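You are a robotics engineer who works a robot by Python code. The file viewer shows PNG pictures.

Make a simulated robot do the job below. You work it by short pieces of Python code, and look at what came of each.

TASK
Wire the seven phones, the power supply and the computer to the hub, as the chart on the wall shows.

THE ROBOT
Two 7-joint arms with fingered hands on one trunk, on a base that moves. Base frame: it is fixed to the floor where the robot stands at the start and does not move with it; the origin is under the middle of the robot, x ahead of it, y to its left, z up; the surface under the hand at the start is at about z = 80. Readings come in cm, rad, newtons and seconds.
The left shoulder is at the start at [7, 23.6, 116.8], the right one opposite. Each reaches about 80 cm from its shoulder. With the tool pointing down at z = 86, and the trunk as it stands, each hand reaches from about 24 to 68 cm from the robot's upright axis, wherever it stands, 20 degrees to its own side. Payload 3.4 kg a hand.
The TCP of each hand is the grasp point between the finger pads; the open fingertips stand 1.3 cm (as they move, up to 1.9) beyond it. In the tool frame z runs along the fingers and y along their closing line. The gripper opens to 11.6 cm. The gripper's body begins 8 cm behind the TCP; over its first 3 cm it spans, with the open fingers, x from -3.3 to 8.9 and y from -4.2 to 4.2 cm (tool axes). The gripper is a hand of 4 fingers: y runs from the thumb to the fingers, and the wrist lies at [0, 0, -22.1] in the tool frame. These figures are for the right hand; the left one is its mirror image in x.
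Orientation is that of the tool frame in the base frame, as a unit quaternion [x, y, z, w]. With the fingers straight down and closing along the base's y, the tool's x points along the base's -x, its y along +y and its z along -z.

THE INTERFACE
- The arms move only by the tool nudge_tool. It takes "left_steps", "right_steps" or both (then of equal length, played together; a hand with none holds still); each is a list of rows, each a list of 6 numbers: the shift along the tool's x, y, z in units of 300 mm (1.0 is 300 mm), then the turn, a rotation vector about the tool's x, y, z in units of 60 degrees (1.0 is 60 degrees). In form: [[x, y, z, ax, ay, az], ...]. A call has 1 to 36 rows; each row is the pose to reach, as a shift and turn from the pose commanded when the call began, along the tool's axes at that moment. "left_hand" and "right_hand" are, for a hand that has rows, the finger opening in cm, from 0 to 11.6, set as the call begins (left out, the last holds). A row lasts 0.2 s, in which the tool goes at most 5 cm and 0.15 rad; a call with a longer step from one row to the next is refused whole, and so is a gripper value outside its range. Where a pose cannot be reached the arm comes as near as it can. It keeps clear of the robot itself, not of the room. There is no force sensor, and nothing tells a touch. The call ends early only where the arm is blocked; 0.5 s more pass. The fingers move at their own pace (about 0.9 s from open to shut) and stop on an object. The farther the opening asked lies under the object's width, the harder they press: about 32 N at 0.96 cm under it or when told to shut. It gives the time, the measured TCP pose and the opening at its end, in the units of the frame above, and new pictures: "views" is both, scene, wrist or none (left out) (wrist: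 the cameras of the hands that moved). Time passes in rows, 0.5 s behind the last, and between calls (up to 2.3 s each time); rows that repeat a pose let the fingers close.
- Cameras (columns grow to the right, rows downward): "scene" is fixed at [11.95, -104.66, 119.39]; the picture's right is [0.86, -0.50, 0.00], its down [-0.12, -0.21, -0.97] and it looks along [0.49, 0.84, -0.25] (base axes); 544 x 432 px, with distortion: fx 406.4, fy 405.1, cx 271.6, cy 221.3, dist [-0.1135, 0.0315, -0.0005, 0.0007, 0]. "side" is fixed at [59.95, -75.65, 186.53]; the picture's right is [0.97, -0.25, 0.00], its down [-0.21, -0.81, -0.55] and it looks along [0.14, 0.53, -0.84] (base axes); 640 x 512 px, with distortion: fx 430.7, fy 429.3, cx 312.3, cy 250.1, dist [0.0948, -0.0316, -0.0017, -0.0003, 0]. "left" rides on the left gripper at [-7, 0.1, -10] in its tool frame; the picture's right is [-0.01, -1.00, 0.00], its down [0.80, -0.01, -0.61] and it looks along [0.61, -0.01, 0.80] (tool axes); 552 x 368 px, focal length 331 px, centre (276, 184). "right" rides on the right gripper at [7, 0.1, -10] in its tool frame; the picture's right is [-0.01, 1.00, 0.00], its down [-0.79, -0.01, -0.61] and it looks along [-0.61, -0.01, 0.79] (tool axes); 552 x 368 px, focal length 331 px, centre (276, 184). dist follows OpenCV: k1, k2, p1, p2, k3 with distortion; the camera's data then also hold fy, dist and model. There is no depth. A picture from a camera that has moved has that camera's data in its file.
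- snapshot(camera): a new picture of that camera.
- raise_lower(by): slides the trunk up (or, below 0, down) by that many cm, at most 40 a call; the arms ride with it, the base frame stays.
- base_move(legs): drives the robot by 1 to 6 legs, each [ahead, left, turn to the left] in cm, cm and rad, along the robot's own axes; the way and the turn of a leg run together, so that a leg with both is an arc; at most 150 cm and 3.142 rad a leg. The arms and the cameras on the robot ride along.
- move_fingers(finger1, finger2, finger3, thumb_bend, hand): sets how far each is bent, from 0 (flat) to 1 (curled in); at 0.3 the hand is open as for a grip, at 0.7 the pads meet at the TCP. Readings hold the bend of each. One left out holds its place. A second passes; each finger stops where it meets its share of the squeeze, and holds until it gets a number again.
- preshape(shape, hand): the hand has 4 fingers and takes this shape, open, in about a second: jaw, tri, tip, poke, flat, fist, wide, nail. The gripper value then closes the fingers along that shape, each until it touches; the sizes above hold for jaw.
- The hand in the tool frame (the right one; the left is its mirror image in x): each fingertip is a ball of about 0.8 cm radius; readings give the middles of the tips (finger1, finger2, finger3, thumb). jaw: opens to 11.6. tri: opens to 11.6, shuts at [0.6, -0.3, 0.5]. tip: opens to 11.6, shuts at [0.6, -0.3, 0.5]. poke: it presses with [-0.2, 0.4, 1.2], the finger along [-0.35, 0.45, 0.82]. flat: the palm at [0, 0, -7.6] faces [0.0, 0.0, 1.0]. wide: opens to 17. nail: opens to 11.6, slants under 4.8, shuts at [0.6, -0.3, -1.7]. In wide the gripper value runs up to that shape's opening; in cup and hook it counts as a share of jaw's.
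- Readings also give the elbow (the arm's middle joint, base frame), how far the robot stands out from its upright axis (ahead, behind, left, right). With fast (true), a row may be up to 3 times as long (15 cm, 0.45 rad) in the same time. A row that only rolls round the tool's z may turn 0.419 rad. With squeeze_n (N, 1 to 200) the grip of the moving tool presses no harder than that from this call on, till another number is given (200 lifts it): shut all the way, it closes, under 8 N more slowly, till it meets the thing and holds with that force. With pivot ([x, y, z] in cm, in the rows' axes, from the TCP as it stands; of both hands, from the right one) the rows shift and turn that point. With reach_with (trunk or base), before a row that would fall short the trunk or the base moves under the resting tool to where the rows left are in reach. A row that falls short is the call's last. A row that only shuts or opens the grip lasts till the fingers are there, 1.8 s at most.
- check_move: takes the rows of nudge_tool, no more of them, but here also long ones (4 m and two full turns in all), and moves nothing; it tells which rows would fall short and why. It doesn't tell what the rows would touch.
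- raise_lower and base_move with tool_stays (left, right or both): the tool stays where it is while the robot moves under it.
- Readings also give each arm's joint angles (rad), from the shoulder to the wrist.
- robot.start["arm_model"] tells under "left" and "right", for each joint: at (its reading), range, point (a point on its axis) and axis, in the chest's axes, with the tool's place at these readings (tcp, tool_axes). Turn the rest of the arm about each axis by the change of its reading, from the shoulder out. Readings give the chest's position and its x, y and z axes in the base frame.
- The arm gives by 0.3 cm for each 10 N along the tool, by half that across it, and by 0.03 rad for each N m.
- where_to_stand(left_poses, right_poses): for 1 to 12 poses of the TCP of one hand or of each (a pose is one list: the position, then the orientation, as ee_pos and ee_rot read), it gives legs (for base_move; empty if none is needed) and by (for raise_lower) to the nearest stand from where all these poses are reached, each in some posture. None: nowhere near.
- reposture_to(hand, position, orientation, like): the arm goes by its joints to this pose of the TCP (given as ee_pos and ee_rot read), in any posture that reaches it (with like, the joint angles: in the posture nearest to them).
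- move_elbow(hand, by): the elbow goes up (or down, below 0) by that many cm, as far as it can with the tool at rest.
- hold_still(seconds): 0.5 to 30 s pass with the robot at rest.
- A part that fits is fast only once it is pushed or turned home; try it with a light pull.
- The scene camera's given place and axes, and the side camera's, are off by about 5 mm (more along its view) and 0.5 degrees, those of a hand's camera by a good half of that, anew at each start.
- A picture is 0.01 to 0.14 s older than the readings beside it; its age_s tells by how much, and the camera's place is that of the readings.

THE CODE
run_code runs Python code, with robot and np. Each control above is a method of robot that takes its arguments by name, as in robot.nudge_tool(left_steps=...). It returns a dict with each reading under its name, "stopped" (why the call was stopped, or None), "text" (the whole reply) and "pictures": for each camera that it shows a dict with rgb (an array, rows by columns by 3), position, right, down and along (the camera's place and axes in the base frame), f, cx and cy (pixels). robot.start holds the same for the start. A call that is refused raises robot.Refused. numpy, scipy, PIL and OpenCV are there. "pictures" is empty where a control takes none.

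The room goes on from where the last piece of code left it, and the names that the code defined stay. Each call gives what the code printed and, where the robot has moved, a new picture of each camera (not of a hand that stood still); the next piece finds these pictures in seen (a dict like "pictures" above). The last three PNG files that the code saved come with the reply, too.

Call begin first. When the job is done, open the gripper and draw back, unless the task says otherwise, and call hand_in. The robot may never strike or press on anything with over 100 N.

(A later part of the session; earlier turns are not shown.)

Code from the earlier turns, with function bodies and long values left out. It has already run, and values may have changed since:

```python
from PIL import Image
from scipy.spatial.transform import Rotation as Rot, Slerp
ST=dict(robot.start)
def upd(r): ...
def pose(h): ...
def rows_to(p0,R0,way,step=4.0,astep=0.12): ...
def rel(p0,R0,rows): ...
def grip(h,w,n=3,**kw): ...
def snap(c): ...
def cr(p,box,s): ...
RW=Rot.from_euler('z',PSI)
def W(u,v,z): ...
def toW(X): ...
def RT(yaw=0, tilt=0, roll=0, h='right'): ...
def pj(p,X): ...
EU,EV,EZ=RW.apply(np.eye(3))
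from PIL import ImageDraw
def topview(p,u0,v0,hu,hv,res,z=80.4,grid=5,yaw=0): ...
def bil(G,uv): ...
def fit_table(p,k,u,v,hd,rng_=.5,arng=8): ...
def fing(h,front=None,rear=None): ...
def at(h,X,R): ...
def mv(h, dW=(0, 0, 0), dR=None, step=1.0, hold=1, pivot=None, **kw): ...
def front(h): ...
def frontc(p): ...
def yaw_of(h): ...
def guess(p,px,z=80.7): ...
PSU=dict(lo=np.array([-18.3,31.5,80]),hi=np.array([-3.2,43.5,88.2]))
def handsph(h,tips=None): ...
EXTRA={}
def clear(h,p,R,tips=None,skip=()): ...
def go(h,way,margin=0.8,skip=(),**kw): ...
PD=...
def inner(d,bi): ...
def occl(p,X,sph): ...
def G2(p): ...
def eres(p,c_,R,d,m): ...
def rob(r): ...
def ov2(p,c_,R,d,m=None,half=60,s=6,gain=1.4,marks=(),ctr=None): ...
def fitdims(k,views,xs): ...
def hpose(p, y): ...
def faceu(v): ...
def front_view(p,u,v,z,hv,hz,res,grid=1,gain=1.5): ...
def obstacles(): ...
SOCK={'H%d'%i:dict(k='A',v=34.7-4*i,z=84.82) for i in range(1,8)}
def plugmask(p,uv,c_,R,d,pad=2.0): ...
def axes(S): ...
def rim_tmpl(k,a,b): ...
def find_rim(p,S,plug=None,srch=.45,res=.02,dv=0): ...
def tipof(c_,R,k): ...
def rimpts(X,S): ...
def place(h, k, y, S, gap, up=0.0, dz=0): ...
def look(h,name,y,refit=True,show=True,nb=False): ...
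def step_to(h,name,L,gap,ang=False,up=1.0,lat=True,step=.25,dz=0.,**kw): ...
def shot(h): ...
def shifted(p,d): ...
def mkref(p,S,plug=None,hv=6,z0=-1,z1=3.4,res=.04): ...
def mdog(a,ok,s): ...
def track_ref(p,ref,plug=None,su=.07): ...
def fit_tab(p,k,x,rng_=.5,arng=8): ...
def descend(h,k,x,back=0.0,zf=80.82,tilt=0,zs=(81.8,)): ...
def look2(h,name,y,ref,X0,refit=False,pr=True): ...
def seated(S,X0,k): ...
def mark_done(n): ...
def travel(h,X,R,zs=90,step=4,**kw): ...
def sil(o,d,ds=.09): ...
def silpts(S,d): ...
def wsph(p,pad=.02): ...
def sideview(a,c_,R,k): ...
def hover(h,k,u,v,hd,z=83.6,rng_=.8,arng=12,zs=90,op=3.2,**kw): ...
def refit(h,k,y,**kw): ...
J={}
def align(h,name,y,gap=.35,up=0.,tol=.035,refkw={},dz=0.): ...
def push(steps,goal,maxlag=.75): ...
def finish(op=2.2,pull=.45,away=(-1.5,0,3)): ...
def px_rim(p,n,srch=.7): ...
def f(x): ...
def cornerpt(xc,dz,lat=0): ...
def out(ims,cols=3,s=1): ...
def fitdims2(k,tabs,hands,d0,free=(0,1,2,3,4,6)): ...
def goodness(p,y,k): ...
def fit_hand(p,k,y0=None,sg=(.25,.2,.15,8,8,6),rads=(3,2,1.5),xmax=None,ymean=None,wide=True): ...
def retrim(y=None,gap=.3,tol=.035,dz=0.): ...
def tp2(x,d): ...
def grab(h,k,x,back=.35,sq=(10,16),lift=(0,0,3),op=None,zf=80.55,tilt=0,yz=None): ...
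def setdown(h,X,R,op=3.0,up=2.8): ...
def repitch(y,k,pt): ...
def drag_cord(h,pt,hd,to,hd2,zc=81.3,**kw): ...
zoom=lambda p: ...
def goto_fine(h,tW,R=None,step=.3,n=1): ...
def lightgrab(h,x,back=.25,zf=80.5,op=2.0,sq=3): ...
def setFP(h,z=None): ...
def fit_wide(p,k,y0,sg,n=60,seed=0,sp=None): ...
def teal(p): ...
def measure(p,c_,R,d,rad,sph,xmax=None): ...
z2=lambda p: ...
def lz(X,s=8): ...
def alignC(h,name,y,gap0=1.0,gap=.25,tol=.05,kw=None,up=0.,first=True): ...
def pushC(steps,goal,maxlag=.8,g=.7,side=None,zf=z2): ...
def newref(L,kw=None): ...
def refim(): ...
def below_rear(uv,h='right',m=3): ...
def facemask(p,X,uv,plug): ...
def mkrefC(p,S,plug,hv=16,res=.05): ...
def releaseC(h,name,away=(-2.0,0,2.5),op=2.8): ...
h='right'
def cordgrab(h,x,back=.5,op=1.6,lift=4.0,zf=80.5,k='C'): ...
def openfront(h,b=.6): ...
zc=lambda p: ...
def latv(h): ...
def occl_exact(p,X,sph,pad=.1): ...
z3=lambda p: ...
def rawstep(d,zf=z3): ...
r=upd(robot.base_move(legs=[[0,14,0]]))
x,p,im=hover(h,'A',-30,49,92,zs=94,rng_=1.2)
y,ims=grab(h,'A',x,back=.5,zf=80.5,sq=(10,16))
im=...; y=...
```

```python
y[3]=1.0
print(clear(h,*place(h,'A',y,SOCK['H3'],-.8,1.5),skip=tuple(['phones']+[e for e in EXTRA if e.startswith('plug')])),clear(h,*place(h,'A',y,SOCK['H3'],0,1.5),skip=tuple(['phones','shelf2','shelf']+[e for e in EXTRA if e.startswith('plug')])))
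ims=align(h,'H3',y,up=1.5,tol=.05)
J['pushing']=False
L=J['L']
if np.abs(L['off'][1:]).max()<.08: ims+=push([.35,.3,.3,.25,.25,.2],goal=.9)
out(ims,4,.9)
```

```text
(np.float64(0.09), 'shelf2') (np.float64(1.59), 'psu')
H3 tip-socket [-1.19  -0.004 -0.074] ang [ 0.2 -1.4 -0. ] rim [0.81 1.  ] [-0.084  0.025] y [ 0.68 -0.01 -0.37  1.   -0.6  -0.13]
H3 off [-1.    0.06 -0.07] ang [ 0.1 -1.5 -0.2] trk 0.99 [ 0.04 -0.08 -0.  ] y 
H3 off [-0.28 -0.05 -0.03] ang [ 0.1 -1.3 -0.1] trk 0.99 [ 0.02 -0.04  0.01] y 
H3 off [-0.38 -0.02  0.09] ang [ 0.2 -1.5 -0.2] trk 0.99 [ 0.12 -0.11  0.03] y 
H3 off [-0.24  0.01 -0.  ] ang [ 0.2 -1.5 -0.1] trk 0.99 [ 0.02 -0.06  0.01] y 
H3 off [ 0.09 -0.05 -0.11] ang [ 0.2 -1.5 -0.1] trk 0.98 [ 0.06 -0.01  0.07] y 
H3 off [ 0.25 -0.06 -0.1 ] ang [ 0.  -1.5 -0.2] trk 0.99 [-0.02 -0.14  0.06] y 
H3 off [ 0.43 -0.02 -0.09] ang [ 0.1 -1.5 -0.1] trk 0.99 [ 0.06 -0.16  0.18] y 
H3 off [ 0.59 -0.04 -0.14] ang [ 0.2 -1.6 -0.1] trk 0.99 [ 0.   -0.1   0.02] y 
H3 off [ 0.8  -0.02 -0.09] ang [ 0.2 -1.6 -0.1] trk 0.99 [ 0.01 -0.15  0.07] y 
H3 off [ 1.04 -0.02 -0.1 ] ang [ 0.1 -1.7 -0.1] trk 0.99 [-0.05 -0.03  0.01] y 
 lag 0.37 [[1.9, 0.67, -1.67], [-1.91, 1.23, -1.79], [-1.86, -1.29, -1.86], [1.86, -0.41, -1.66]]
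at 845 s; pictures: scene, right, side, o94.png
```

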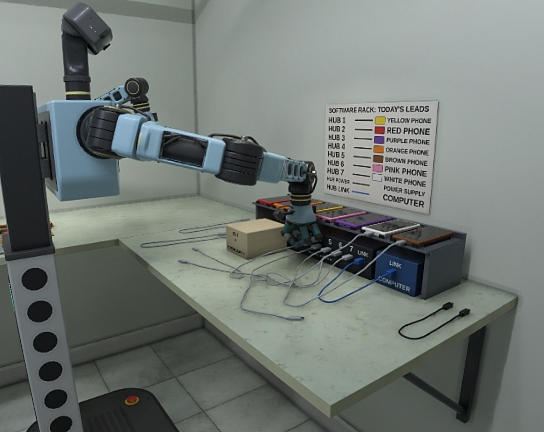

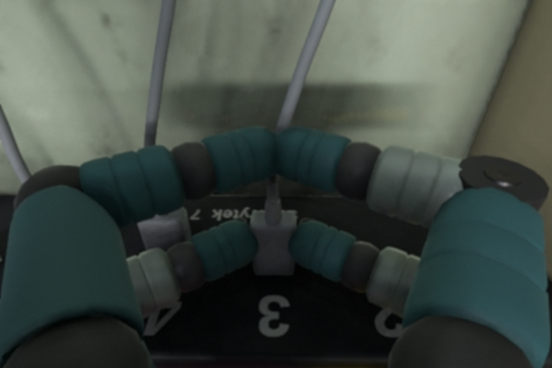

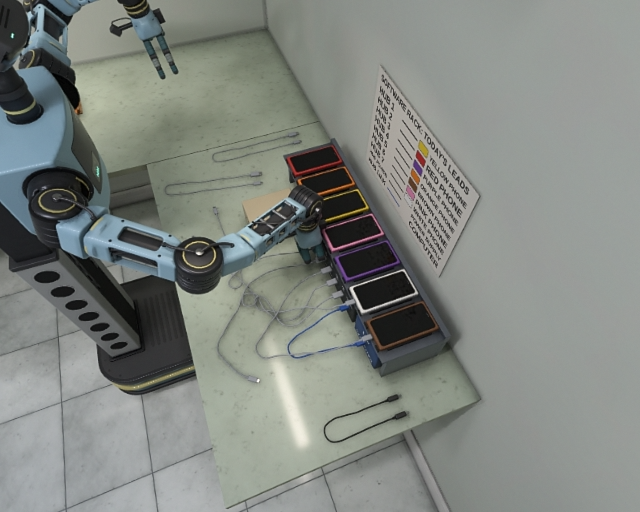

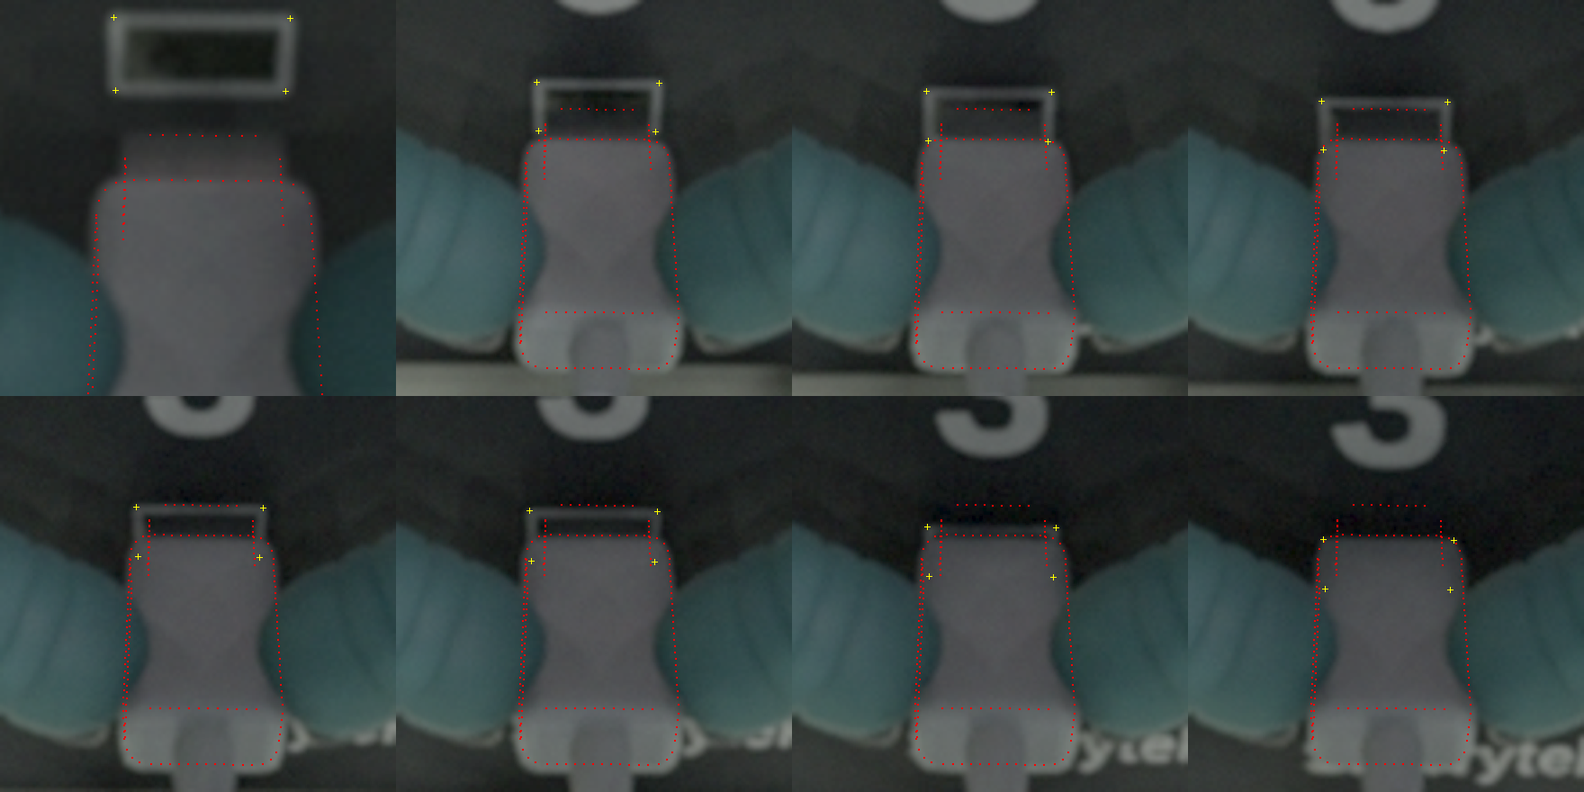

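```python
ims=finish(op=2.1)
go(h,[at(h,W(-10,22,96),RT(0,0)),at(h,W(-24,27,100),RT(30,-8))],step=4,hold=2,quiet=True,hand=9)
p=shot(h)
out(ims,1);Image.fromarray(topview(p,-22,30,20,28,.04,z=80.3)).save('top.png')
```

```text
at 854 s; pictures: scene, right, side, o95.png, top.png
```

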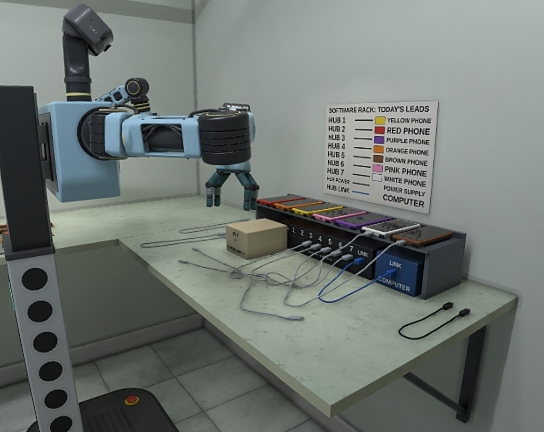

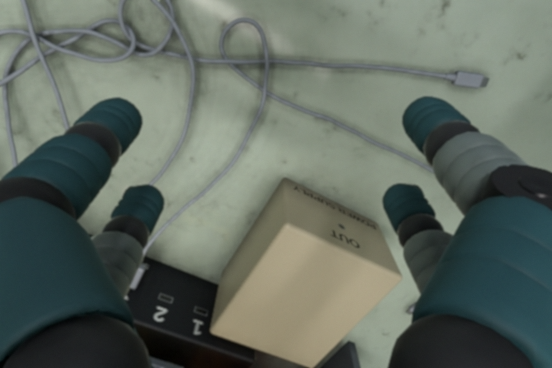

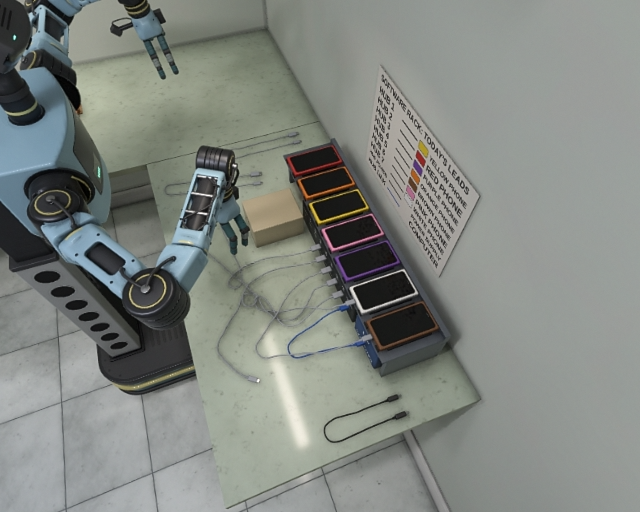

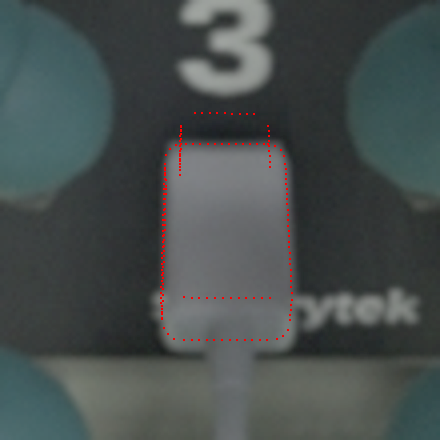

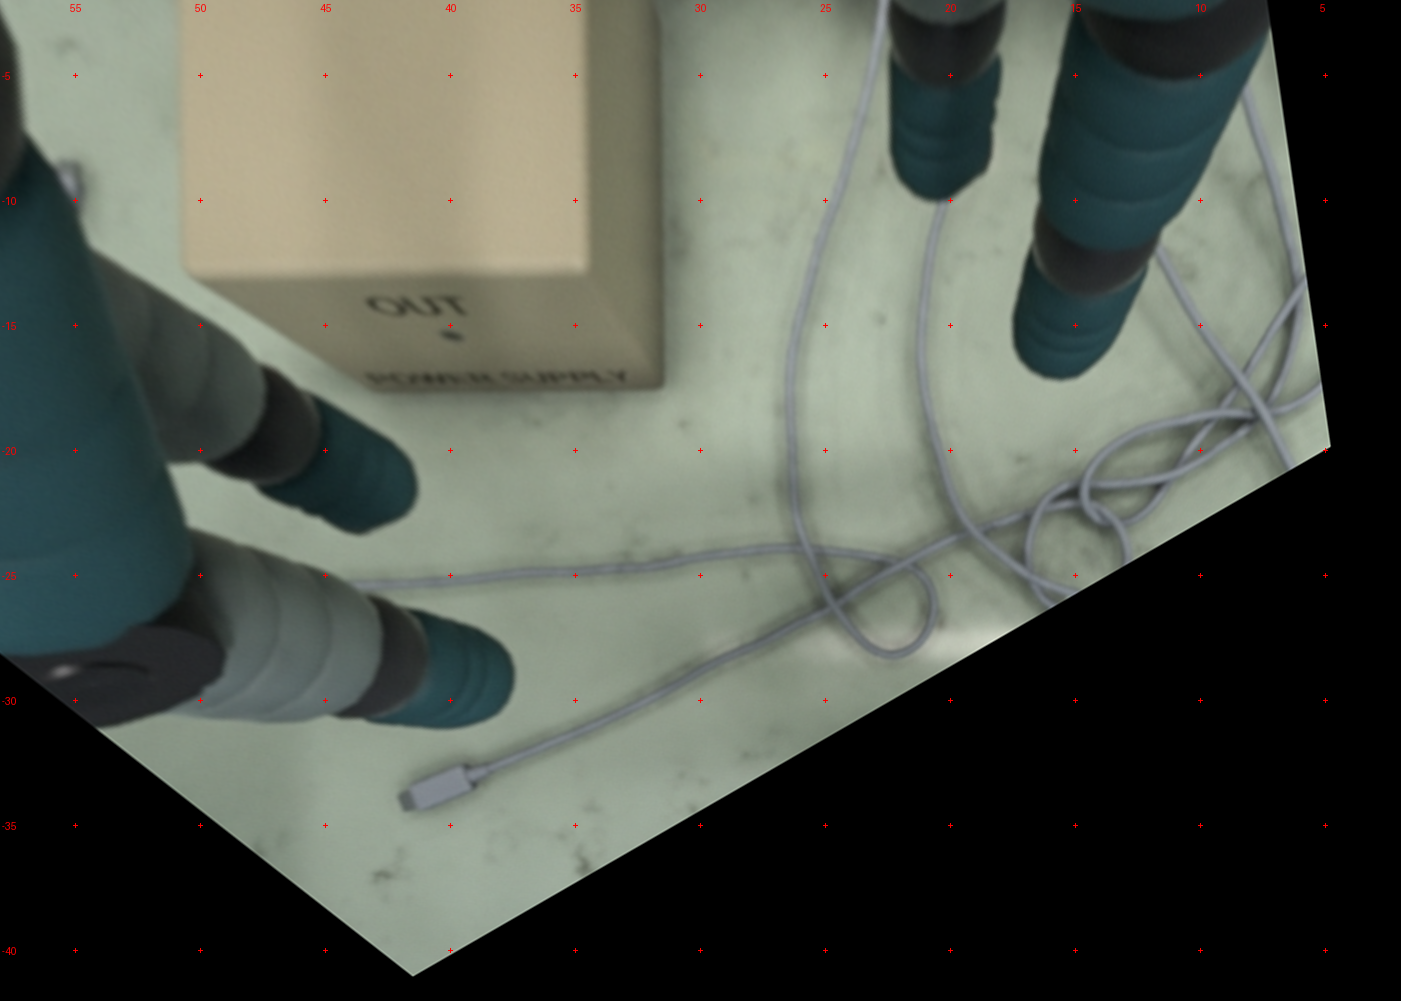

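```python
go(h,[at(h,W(-22,8,104),RT(10,0))],step=4,hold=0,quiet=True,hand=3.2)
hl='left';Rl=RT(0,0,h='left')
PSU0=dict(lo=list(PSU['lo']),hi=list(PSU['hi']));print(PSU0)
pc=W(-11,37.38,86)
print(robot.check_move(left_steps=rel(*pose(hl),rows_to(*pose(hl),[(pc+12*EZ,Rl),(pc,Rl),(pc+4*EZ,Rl),(W(-11,88,90),Rl)],12,.5)))['text'][:400])
go(hl,[(W(-13,60,104),Rl),(pc+8*EZ,Rl)],step=4,hold=2,quiet=True)
a=shot(hl);print(ST['left_joint angles'],clear(hl,pc,Rl))
def boxov(p,lo,hi,yaw=0,s=2):
    lo,hi=np.array(lo),np.array(hi);c=(lo+hi)/2;Rz=Rot.from_euler('z',yaw,degrees=True)
    im=Image.fromarray(p['rgb']).resize((p['rgb'].shape[1]*s,p['rgb'].shape[0]*s),Image.LANCZOS);d=ImageDraw.Draw(im)
    P=np.array([[[lo,hi][i][0],[lo,hi][j][1],[lo,hi][k][2]] for i in(0,1) for j in(0,1) for k in(0,1)]);P=Rz.apply(P-c)+c
    for i in range(8):
        for b in(1,2,4):
            if not i&b:
                for t in np.linspace(0,1,25):
                    x,y=(pj(p,W(*(P[i]*(1-t)+P[i|b]*t)))+.5)*s-.5;d.point([x,y],fill=(255,0,0));d.point([x+1,y],fill=(255,0,0))
    return np.array(im)
out([boxov(a,PSU['lo'],PSU['hi'])],1)
```

```text
{'lo': [np.float64(-17.85), np.float64(31.35), np.float64(80.0)], 'hi': [np.float64(-2.85), np.float64(43.4), np.float64(88.5)]}
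every row is in reach
left fingertips at the last pose, as now bent (base frame): [[61.5, 43.8, 91.3], [65.2, 44.2, 91.3], [63.3, 63.0, 91.2], [59.6, 62.6, 91.2]]
[1.625, -0.318, -1.724, 0.728, 1.73, -1.496, -0.536] (np.float64(1.22), 'psu')
at 860 s; pictures: scene, right, left, side, o96.png
```

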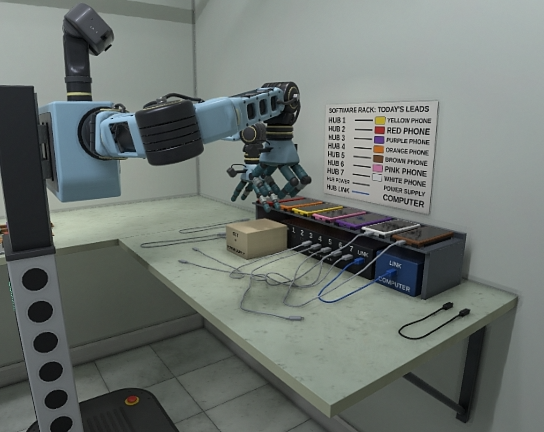

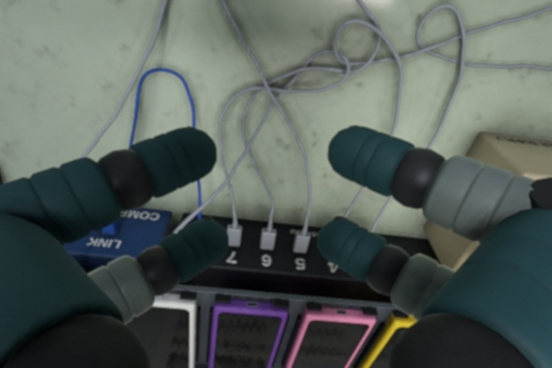

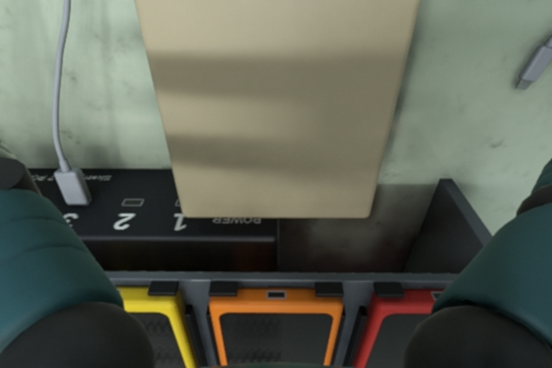

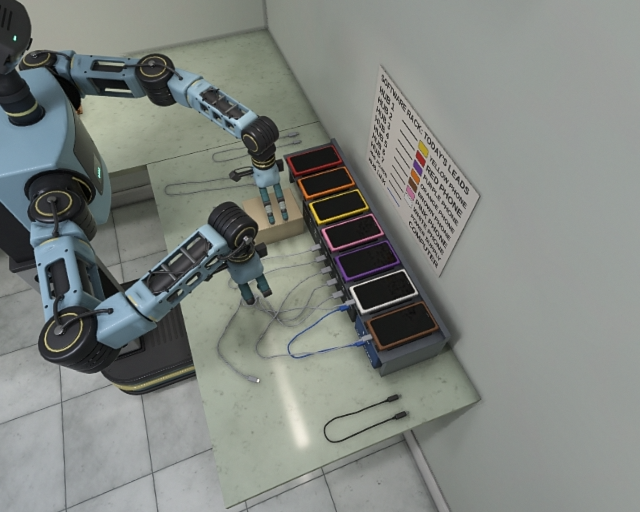

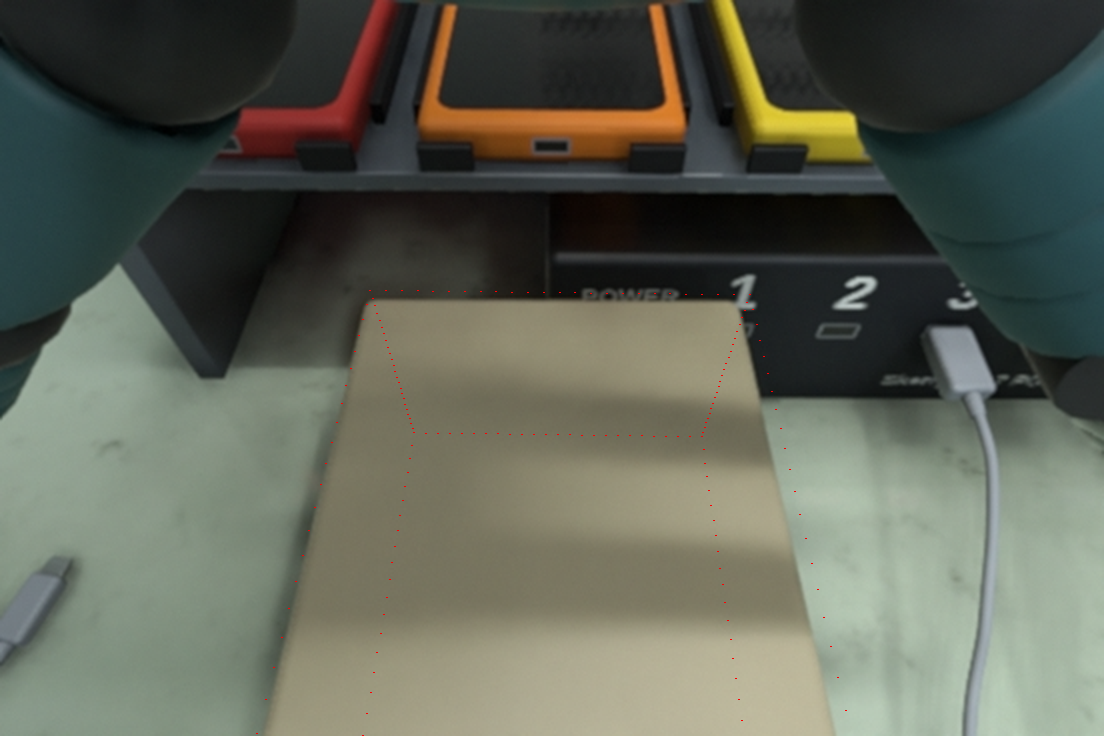

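```python
go(hl,[(pc,Rl)],step=1.5,hold=1,quiet=True,margin=.5)
grip(hl,10.5,6,squeeze_n=32);print(ST['left_gripper_width'],ST['left_fingertips'],toW(pose(hl)[0]))
a0=shot(hl);s0=snap('scene')
mv(hl,(0,0,1.0),step=.35,hold=1);print(ST['left_gripper_width'],toW(pose(hl)[0]))
a1=shot(hl);s1=snap('scene')
out([cr(a0,(0,0,552,368),1.1),cr(a1,(0,0,552,368),1.1),cr(s0,(215,200,305,270),6),cr(s1,(215,200,305,270),6)],2)
```

```text
12.28 [[-1.93, 7.37, -0.08], [1.89, 7.49, -0.12], [1.93, -7.09, 0.1], [-1.82, -7.05, 0.13]] [-11.222  37.578  86.08 ]
12.28 [-11.126  37.538  86.11 ]
at 865 s; pictures: scene, left, side, o97.png
```

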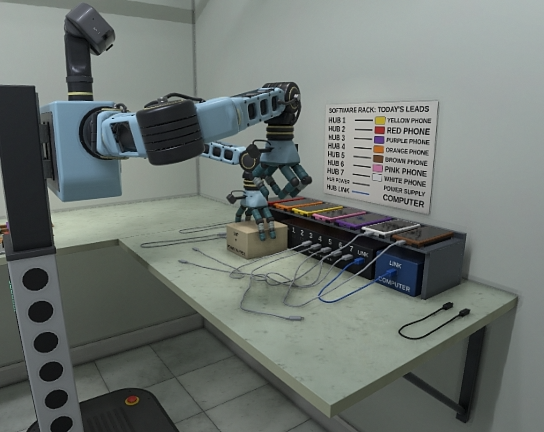

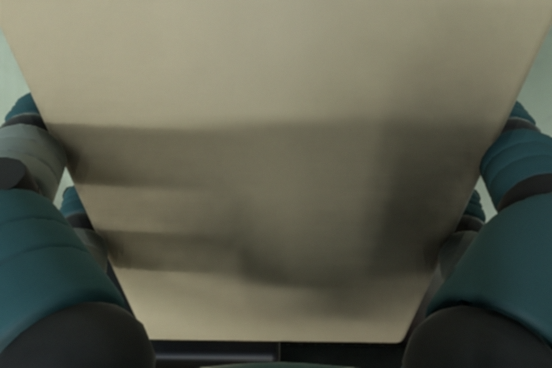

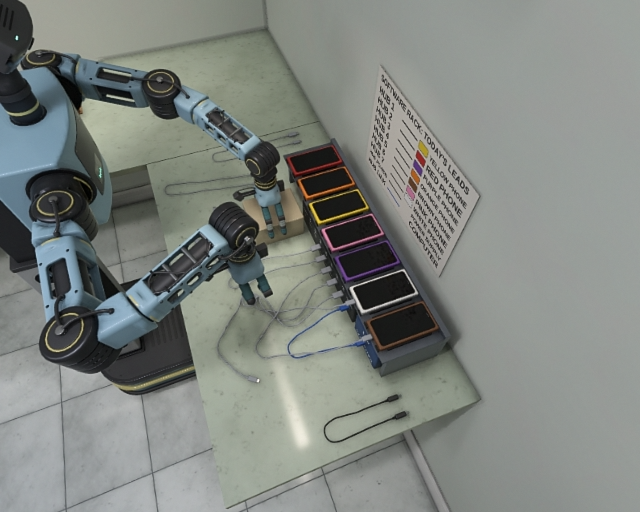

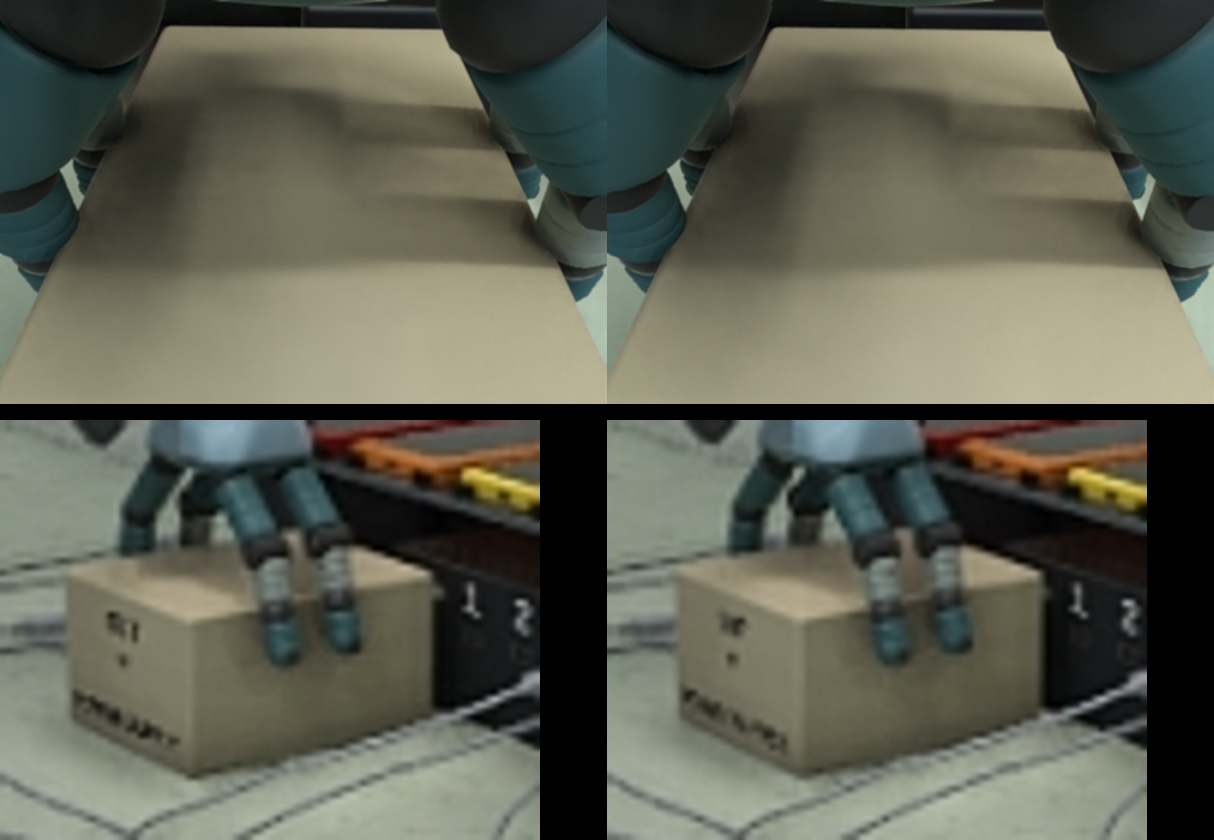

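```python
mv(hl,(0,0,-.15),step=.3,hold=0)
for i in range(2):
    r=mv(hl,(-.2,.6,0),step=.3,hold=1);print(r['stopped'],ST['left_gripper_width'],toW(pose(hl)[0]),(RW.inv()*pose(hl)[1]*Rl.inv()*RW).as_rotvec(degrees=True))
a1=shot(hl);s1=snap('scene')
out([cr(a0,(0,0,552,368),1.1),cr(a1,(0,0,552,368),1.1),cr(s0,(215,200,305,270),6),cr(s1,(215,200,305,270),6)],2)
```

```text
None 12.28 [-11.312  38.17   86.12 ] [-0.337  0.132  0.001]
None 11.82 [-11.369  38.598  86.09 ] [-0.463 -0.091  0.001]
at 868 s; pictures: scene, left, side, o98.png
```

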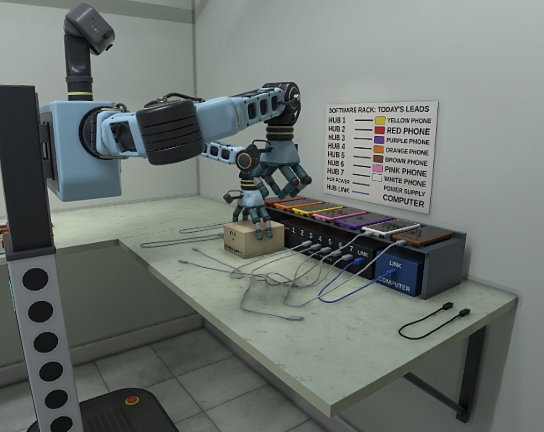

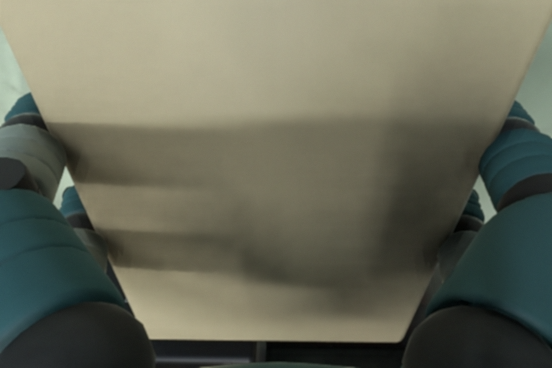

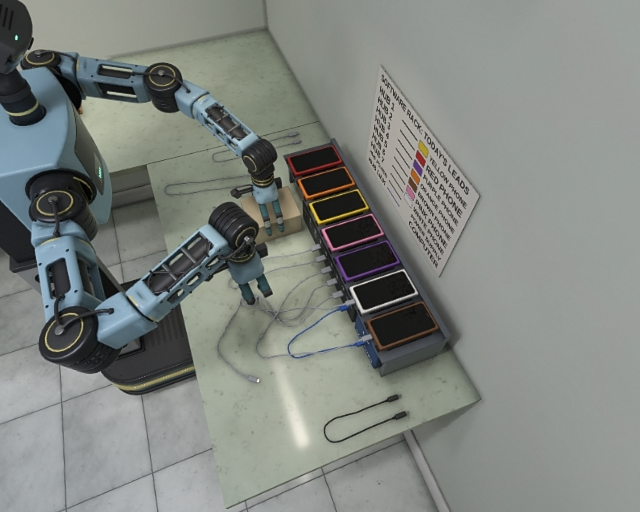

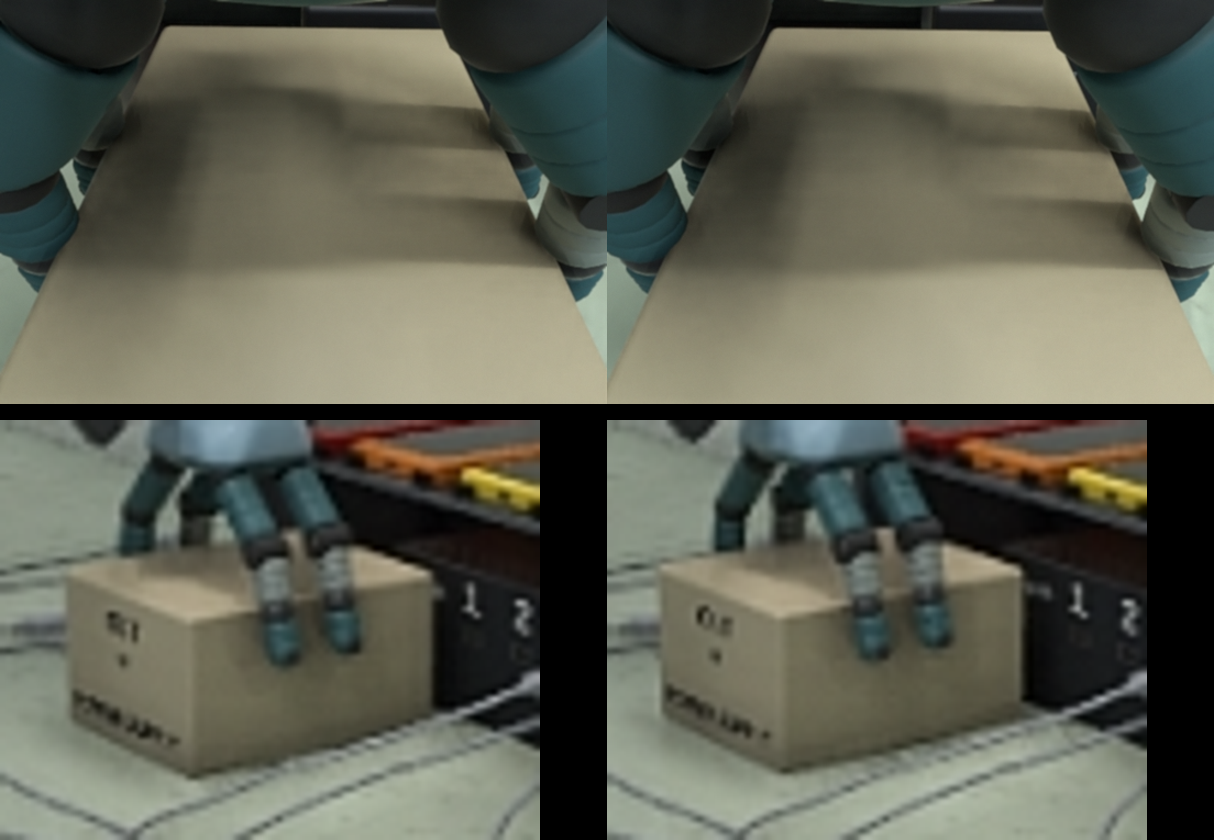

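```python
r=mv(hl,(0,6.9,0),step=.8,hold=1);print(r['stopped'],ST['left_gripper_width'],toW(pose(hl)[0]))
mv(hl,(0,0,-.8),step=.3,hold=1);print(toW(pose(hl)[0]))
grip(hl,17,4)
mv(hl,(-1,0,9),step=2,hold=1)
def setPSU(du,dv):
    PSU['lo']=np.array(PSU0['lo'])+[du,dv,0];PSU['hi']=np.array(PSU0['hi'])+[du,dv,0]
setPSU(-.3,8.0)
a=shot(hl);out([boxov(a,PSU['lo'],PSU['hi'])],1)
```

```text
None 11.71 [-11.527  45.4    86.66 ]
[-11.599  45.578  86.45 ]
at 876 s; pictures: scene, left, side, o99.png
```

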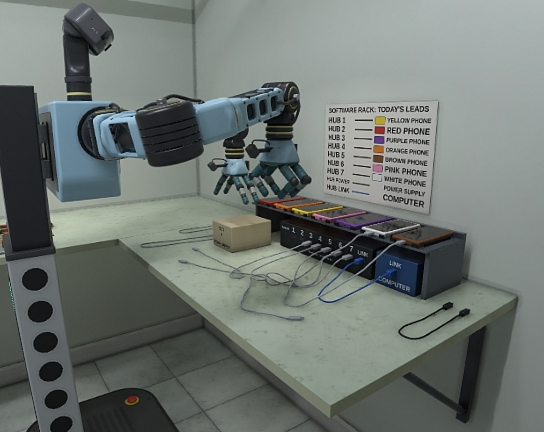

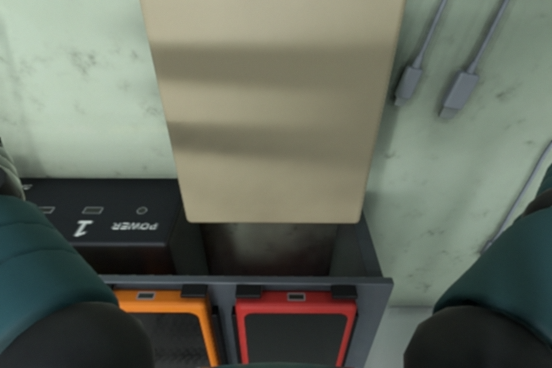

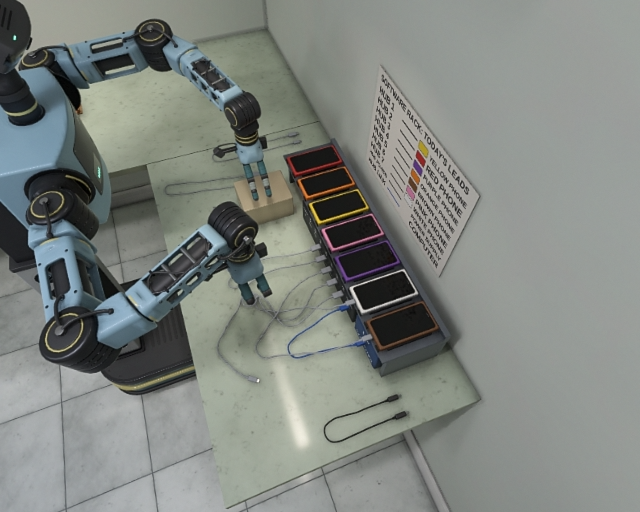

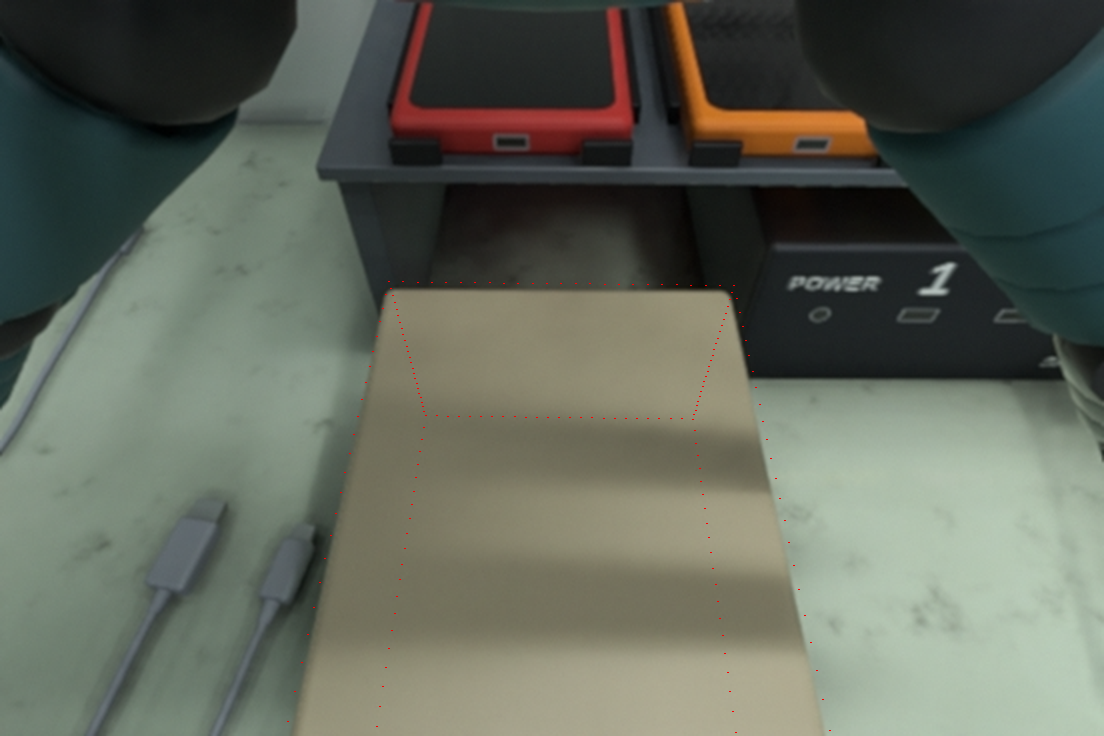

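```python
go(hl,[(W(-20,62,102),Rl)],step=4,hold=0,quiet=True)
go(h,[at(h,W(-26,10,106),RT(10,0))],step=4,hold=0,quiet=True)
r=upd(robot.base_move(legs=[[4,-7,0]]));print(r['stopped'],toW(np.r_[ST['robot x, y, heading'][:2],0]),ST['robot x, y, heading'])
upd(robot.preshape(shape='nail',hand=hl));grip(hl,3.2,3)
for X_,hd in((W(-10.5,59.7,80.5),-8),(W(-13,32,80.5),-20),(W(7.5,73,80.5),0)):
    t=at(hl,X_,RT(hd,0,h=hl));t0=(t[0]+9*EZ,t[1])
    print(robot.check_move(left_steps=rel(*pose(hl),rows_to(*pose(hl),[t0,t],12,.5)))['text'][:300],'\n')
x,p,im=hover(hl,'A',-10,59.7,-8,zs=96,rng_=1.2,margin=.4)
out([im],1)
```

```text
None [-57.111  42.979   0.   ] [21.2, 3.74, 0.107]
every row is in reach
left fingertips at the last pose, as now bent (base frame): [[62.0, 22.8, 80.4], [65.8, 22.7, 80.5], [66.0, 27.5, 80.4], [62.2, 27.6, 80.4]] 

every row is in reach
left fingertips at the last pose, as now bent (base frame): [[61.9, -4.1, 80.4], [65.6, -5.0, 80.5], [66.8, -0.4, 80.4], [63.1, 0.5, 80.4]] 

left hand would fall short: row 4 (row 4: the arm is stretched; short by 1.8 cm and 0.0 rad; the last pose is in reach with the trunk moved by -5.0 cm; with reach_with the robot looks for a place from which the rows are in reach)
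left fingertips at the last pose, as now bent (base frame): [[79.0, 37 

hover [-9.81 59.57 -9.8 ] 0.51 140
at 887 s; pictures: scene, right, left, side, o100.png
```

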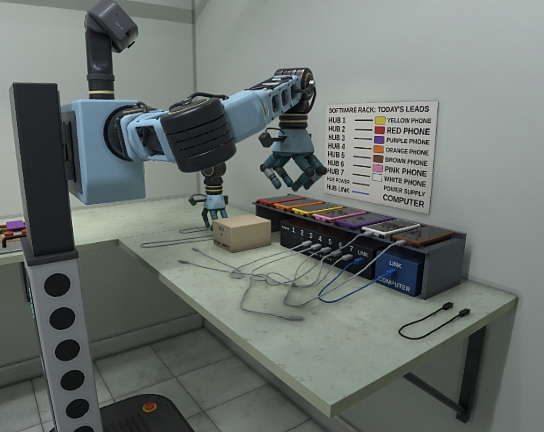

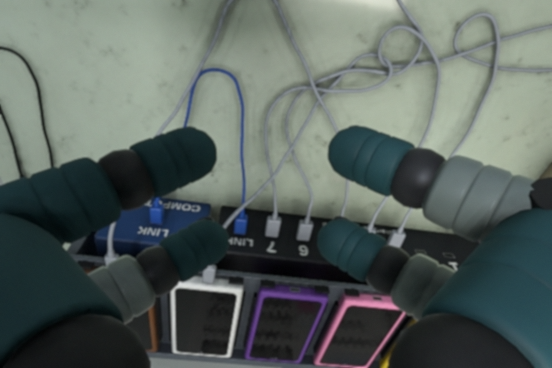

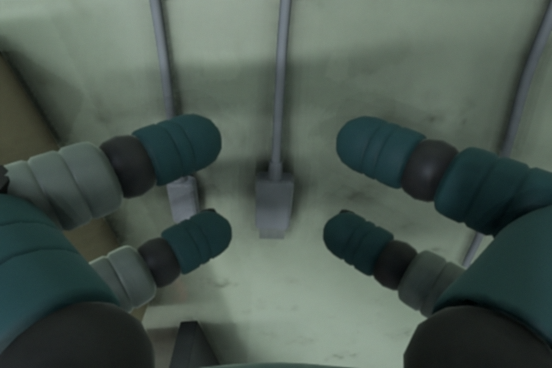

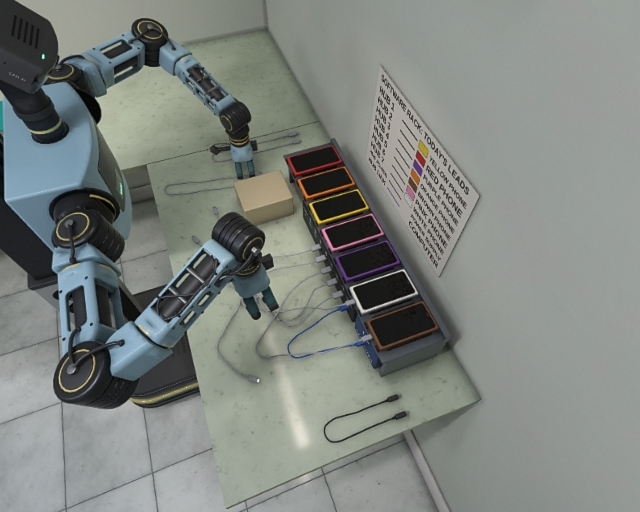

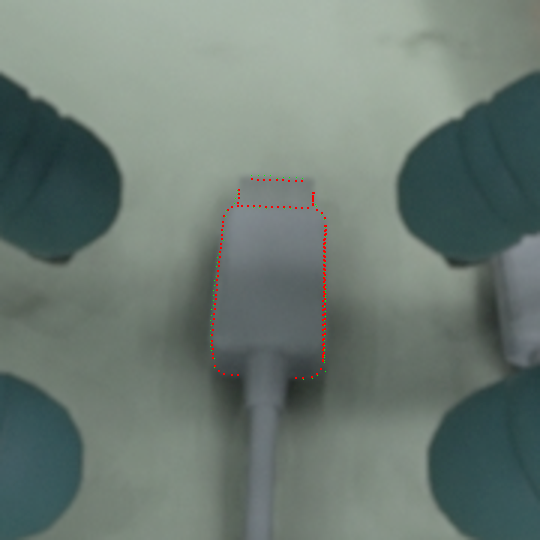

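```python
y,ims=grab(hl,'A',x,back=.45,zf=80.5,sq=(10,16))
go(hl,[at(hl,W(-12,60,92),RT(-10,0,h=hl)),at(hl,W(-18,48,92),RT(-30,0,h=hl)),at(hl,W(-23,37,90),RT(-45,0,h=hl)),at(hl,W(-19,30.5,86),RT(-30,0,h=hl)),at(hl,W(-13,29.8,83),RT(-15,0,h=hl))],step=2.5,hold=1,quiet=True,margin=.5)
y,im=refit(hl,'A',y,sg=(.12,.15,.05,5,5,5));ims.append(im)
print(ST['left_joint angles'])
print(robot.check_move(left_steps=rel(*pose(hl),rows_to(*pose(hl),[place(hl,'A',y,SOCK['H2'],1.5,1.5),place(hl,'A',y,SOCK['H2'],-1.5,1.5)],12,.5)))['text'][:300])
out(ims,3)
```

```text
plug [-9.78 59.58 -9.79] 0.44 139 move [ 0.6  -0.23 -1.54] 1.8
 plug [-9.83 59.58 -9.98] 0.59 107 move [-0.01 -0.16 -1.32] 0.3
 closed [ 0.46 -0.02 -0.41 -1.52 -2.83  0.17] 0.37 80.76 80.81 [[-1.86, 0.78, -1.87], [1.9, 1.41, -1.75], [1.9, -1.42, -1.86], [-1.9, -0.45, -1.77]]
 held [ 0.44 -0.05 -0.37  0.52 -0.41  1.84] 0.43 [[-1.96, 0.68, -1.79], [1.87, 1.25, -1.76], [1.88, -1.26, -1.76], [-1.9, -0.52, -1.76]]
 fit [ 0.44 -0.05 -0.33  0.06  0.24  1.52] rms 0.52 71
[1.4, -0.215, -1.82, 1.094, 1.511, -1.299, -0.499]
left hand would fall short: row 1, 2 (row 1: the arm would meet the robot's body; short by 3.4 cm and 0.105 rad; no clear posture reaches the last pose from here; it does with the base 7.1 cm ahead and -7.1 to the left; it does with the tool turned by [-0.332, -0.401, -0.017] rad about the base axes
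at 904 s; pictures: scene, left, side, o101.png
```

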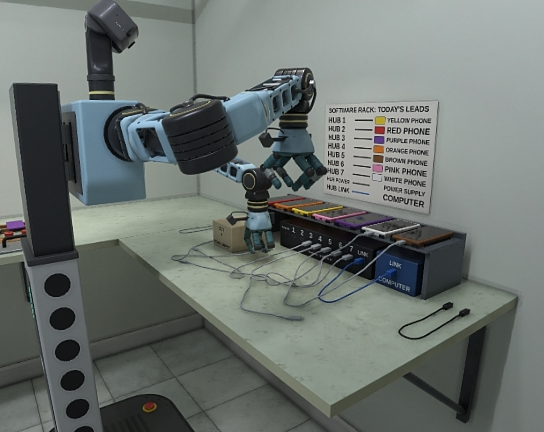

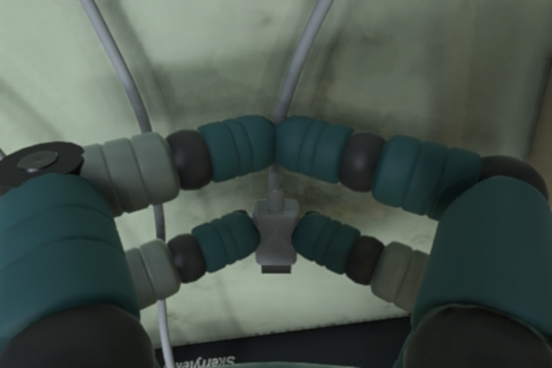

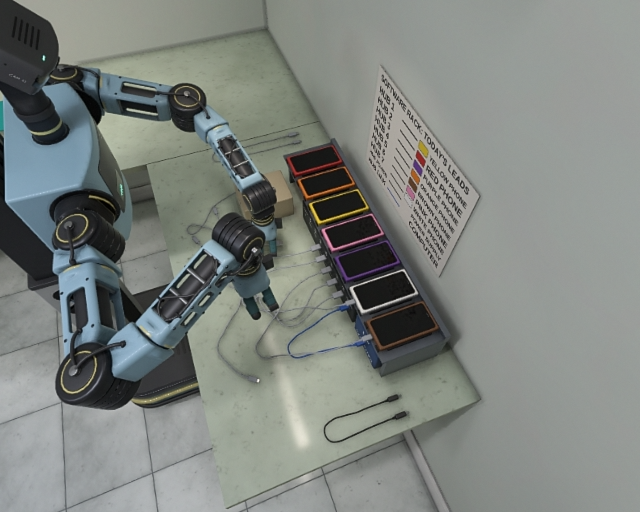

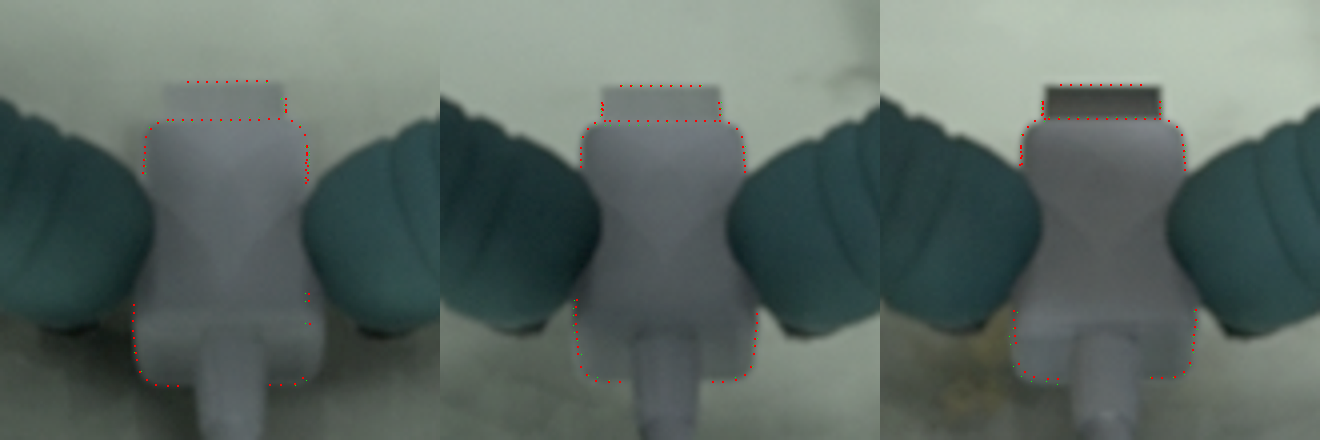

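```python
setdown(hl,W(-12.3,29.7,80.9),RT(-15,0,h=hl),op=2.8,up=2.6)
p=shot(hl);x,m,s=fit_tab(p,'A',(-11.9,29.6,-15),.8,14);print(x,s);ims=[ov2(p,*tp2(x,PD['A']),PD['A'],m,90,3)]
LP=at(hl,W(-18,78,102),RT(0,5,h=hl))
go(hl,[at(hl,W(-14,30,95),RT(-15,0,h=hl)),at(hl,W(-16,50,98),RT(-5,0,h=hl)),LP],step=4,quiet=True,margin=.4)
x,p,im=hover(h,'A',*x,zs=94,margin=.5);ims.append(im)
out(ims,2)
```

```text
[-11.924  29.828 -22.269] 0.5974071839820634
hover [-12.11  29.88 -22.27] 0.38 113
at 915 s; pictures: scene, right, left, side, o102.png
```

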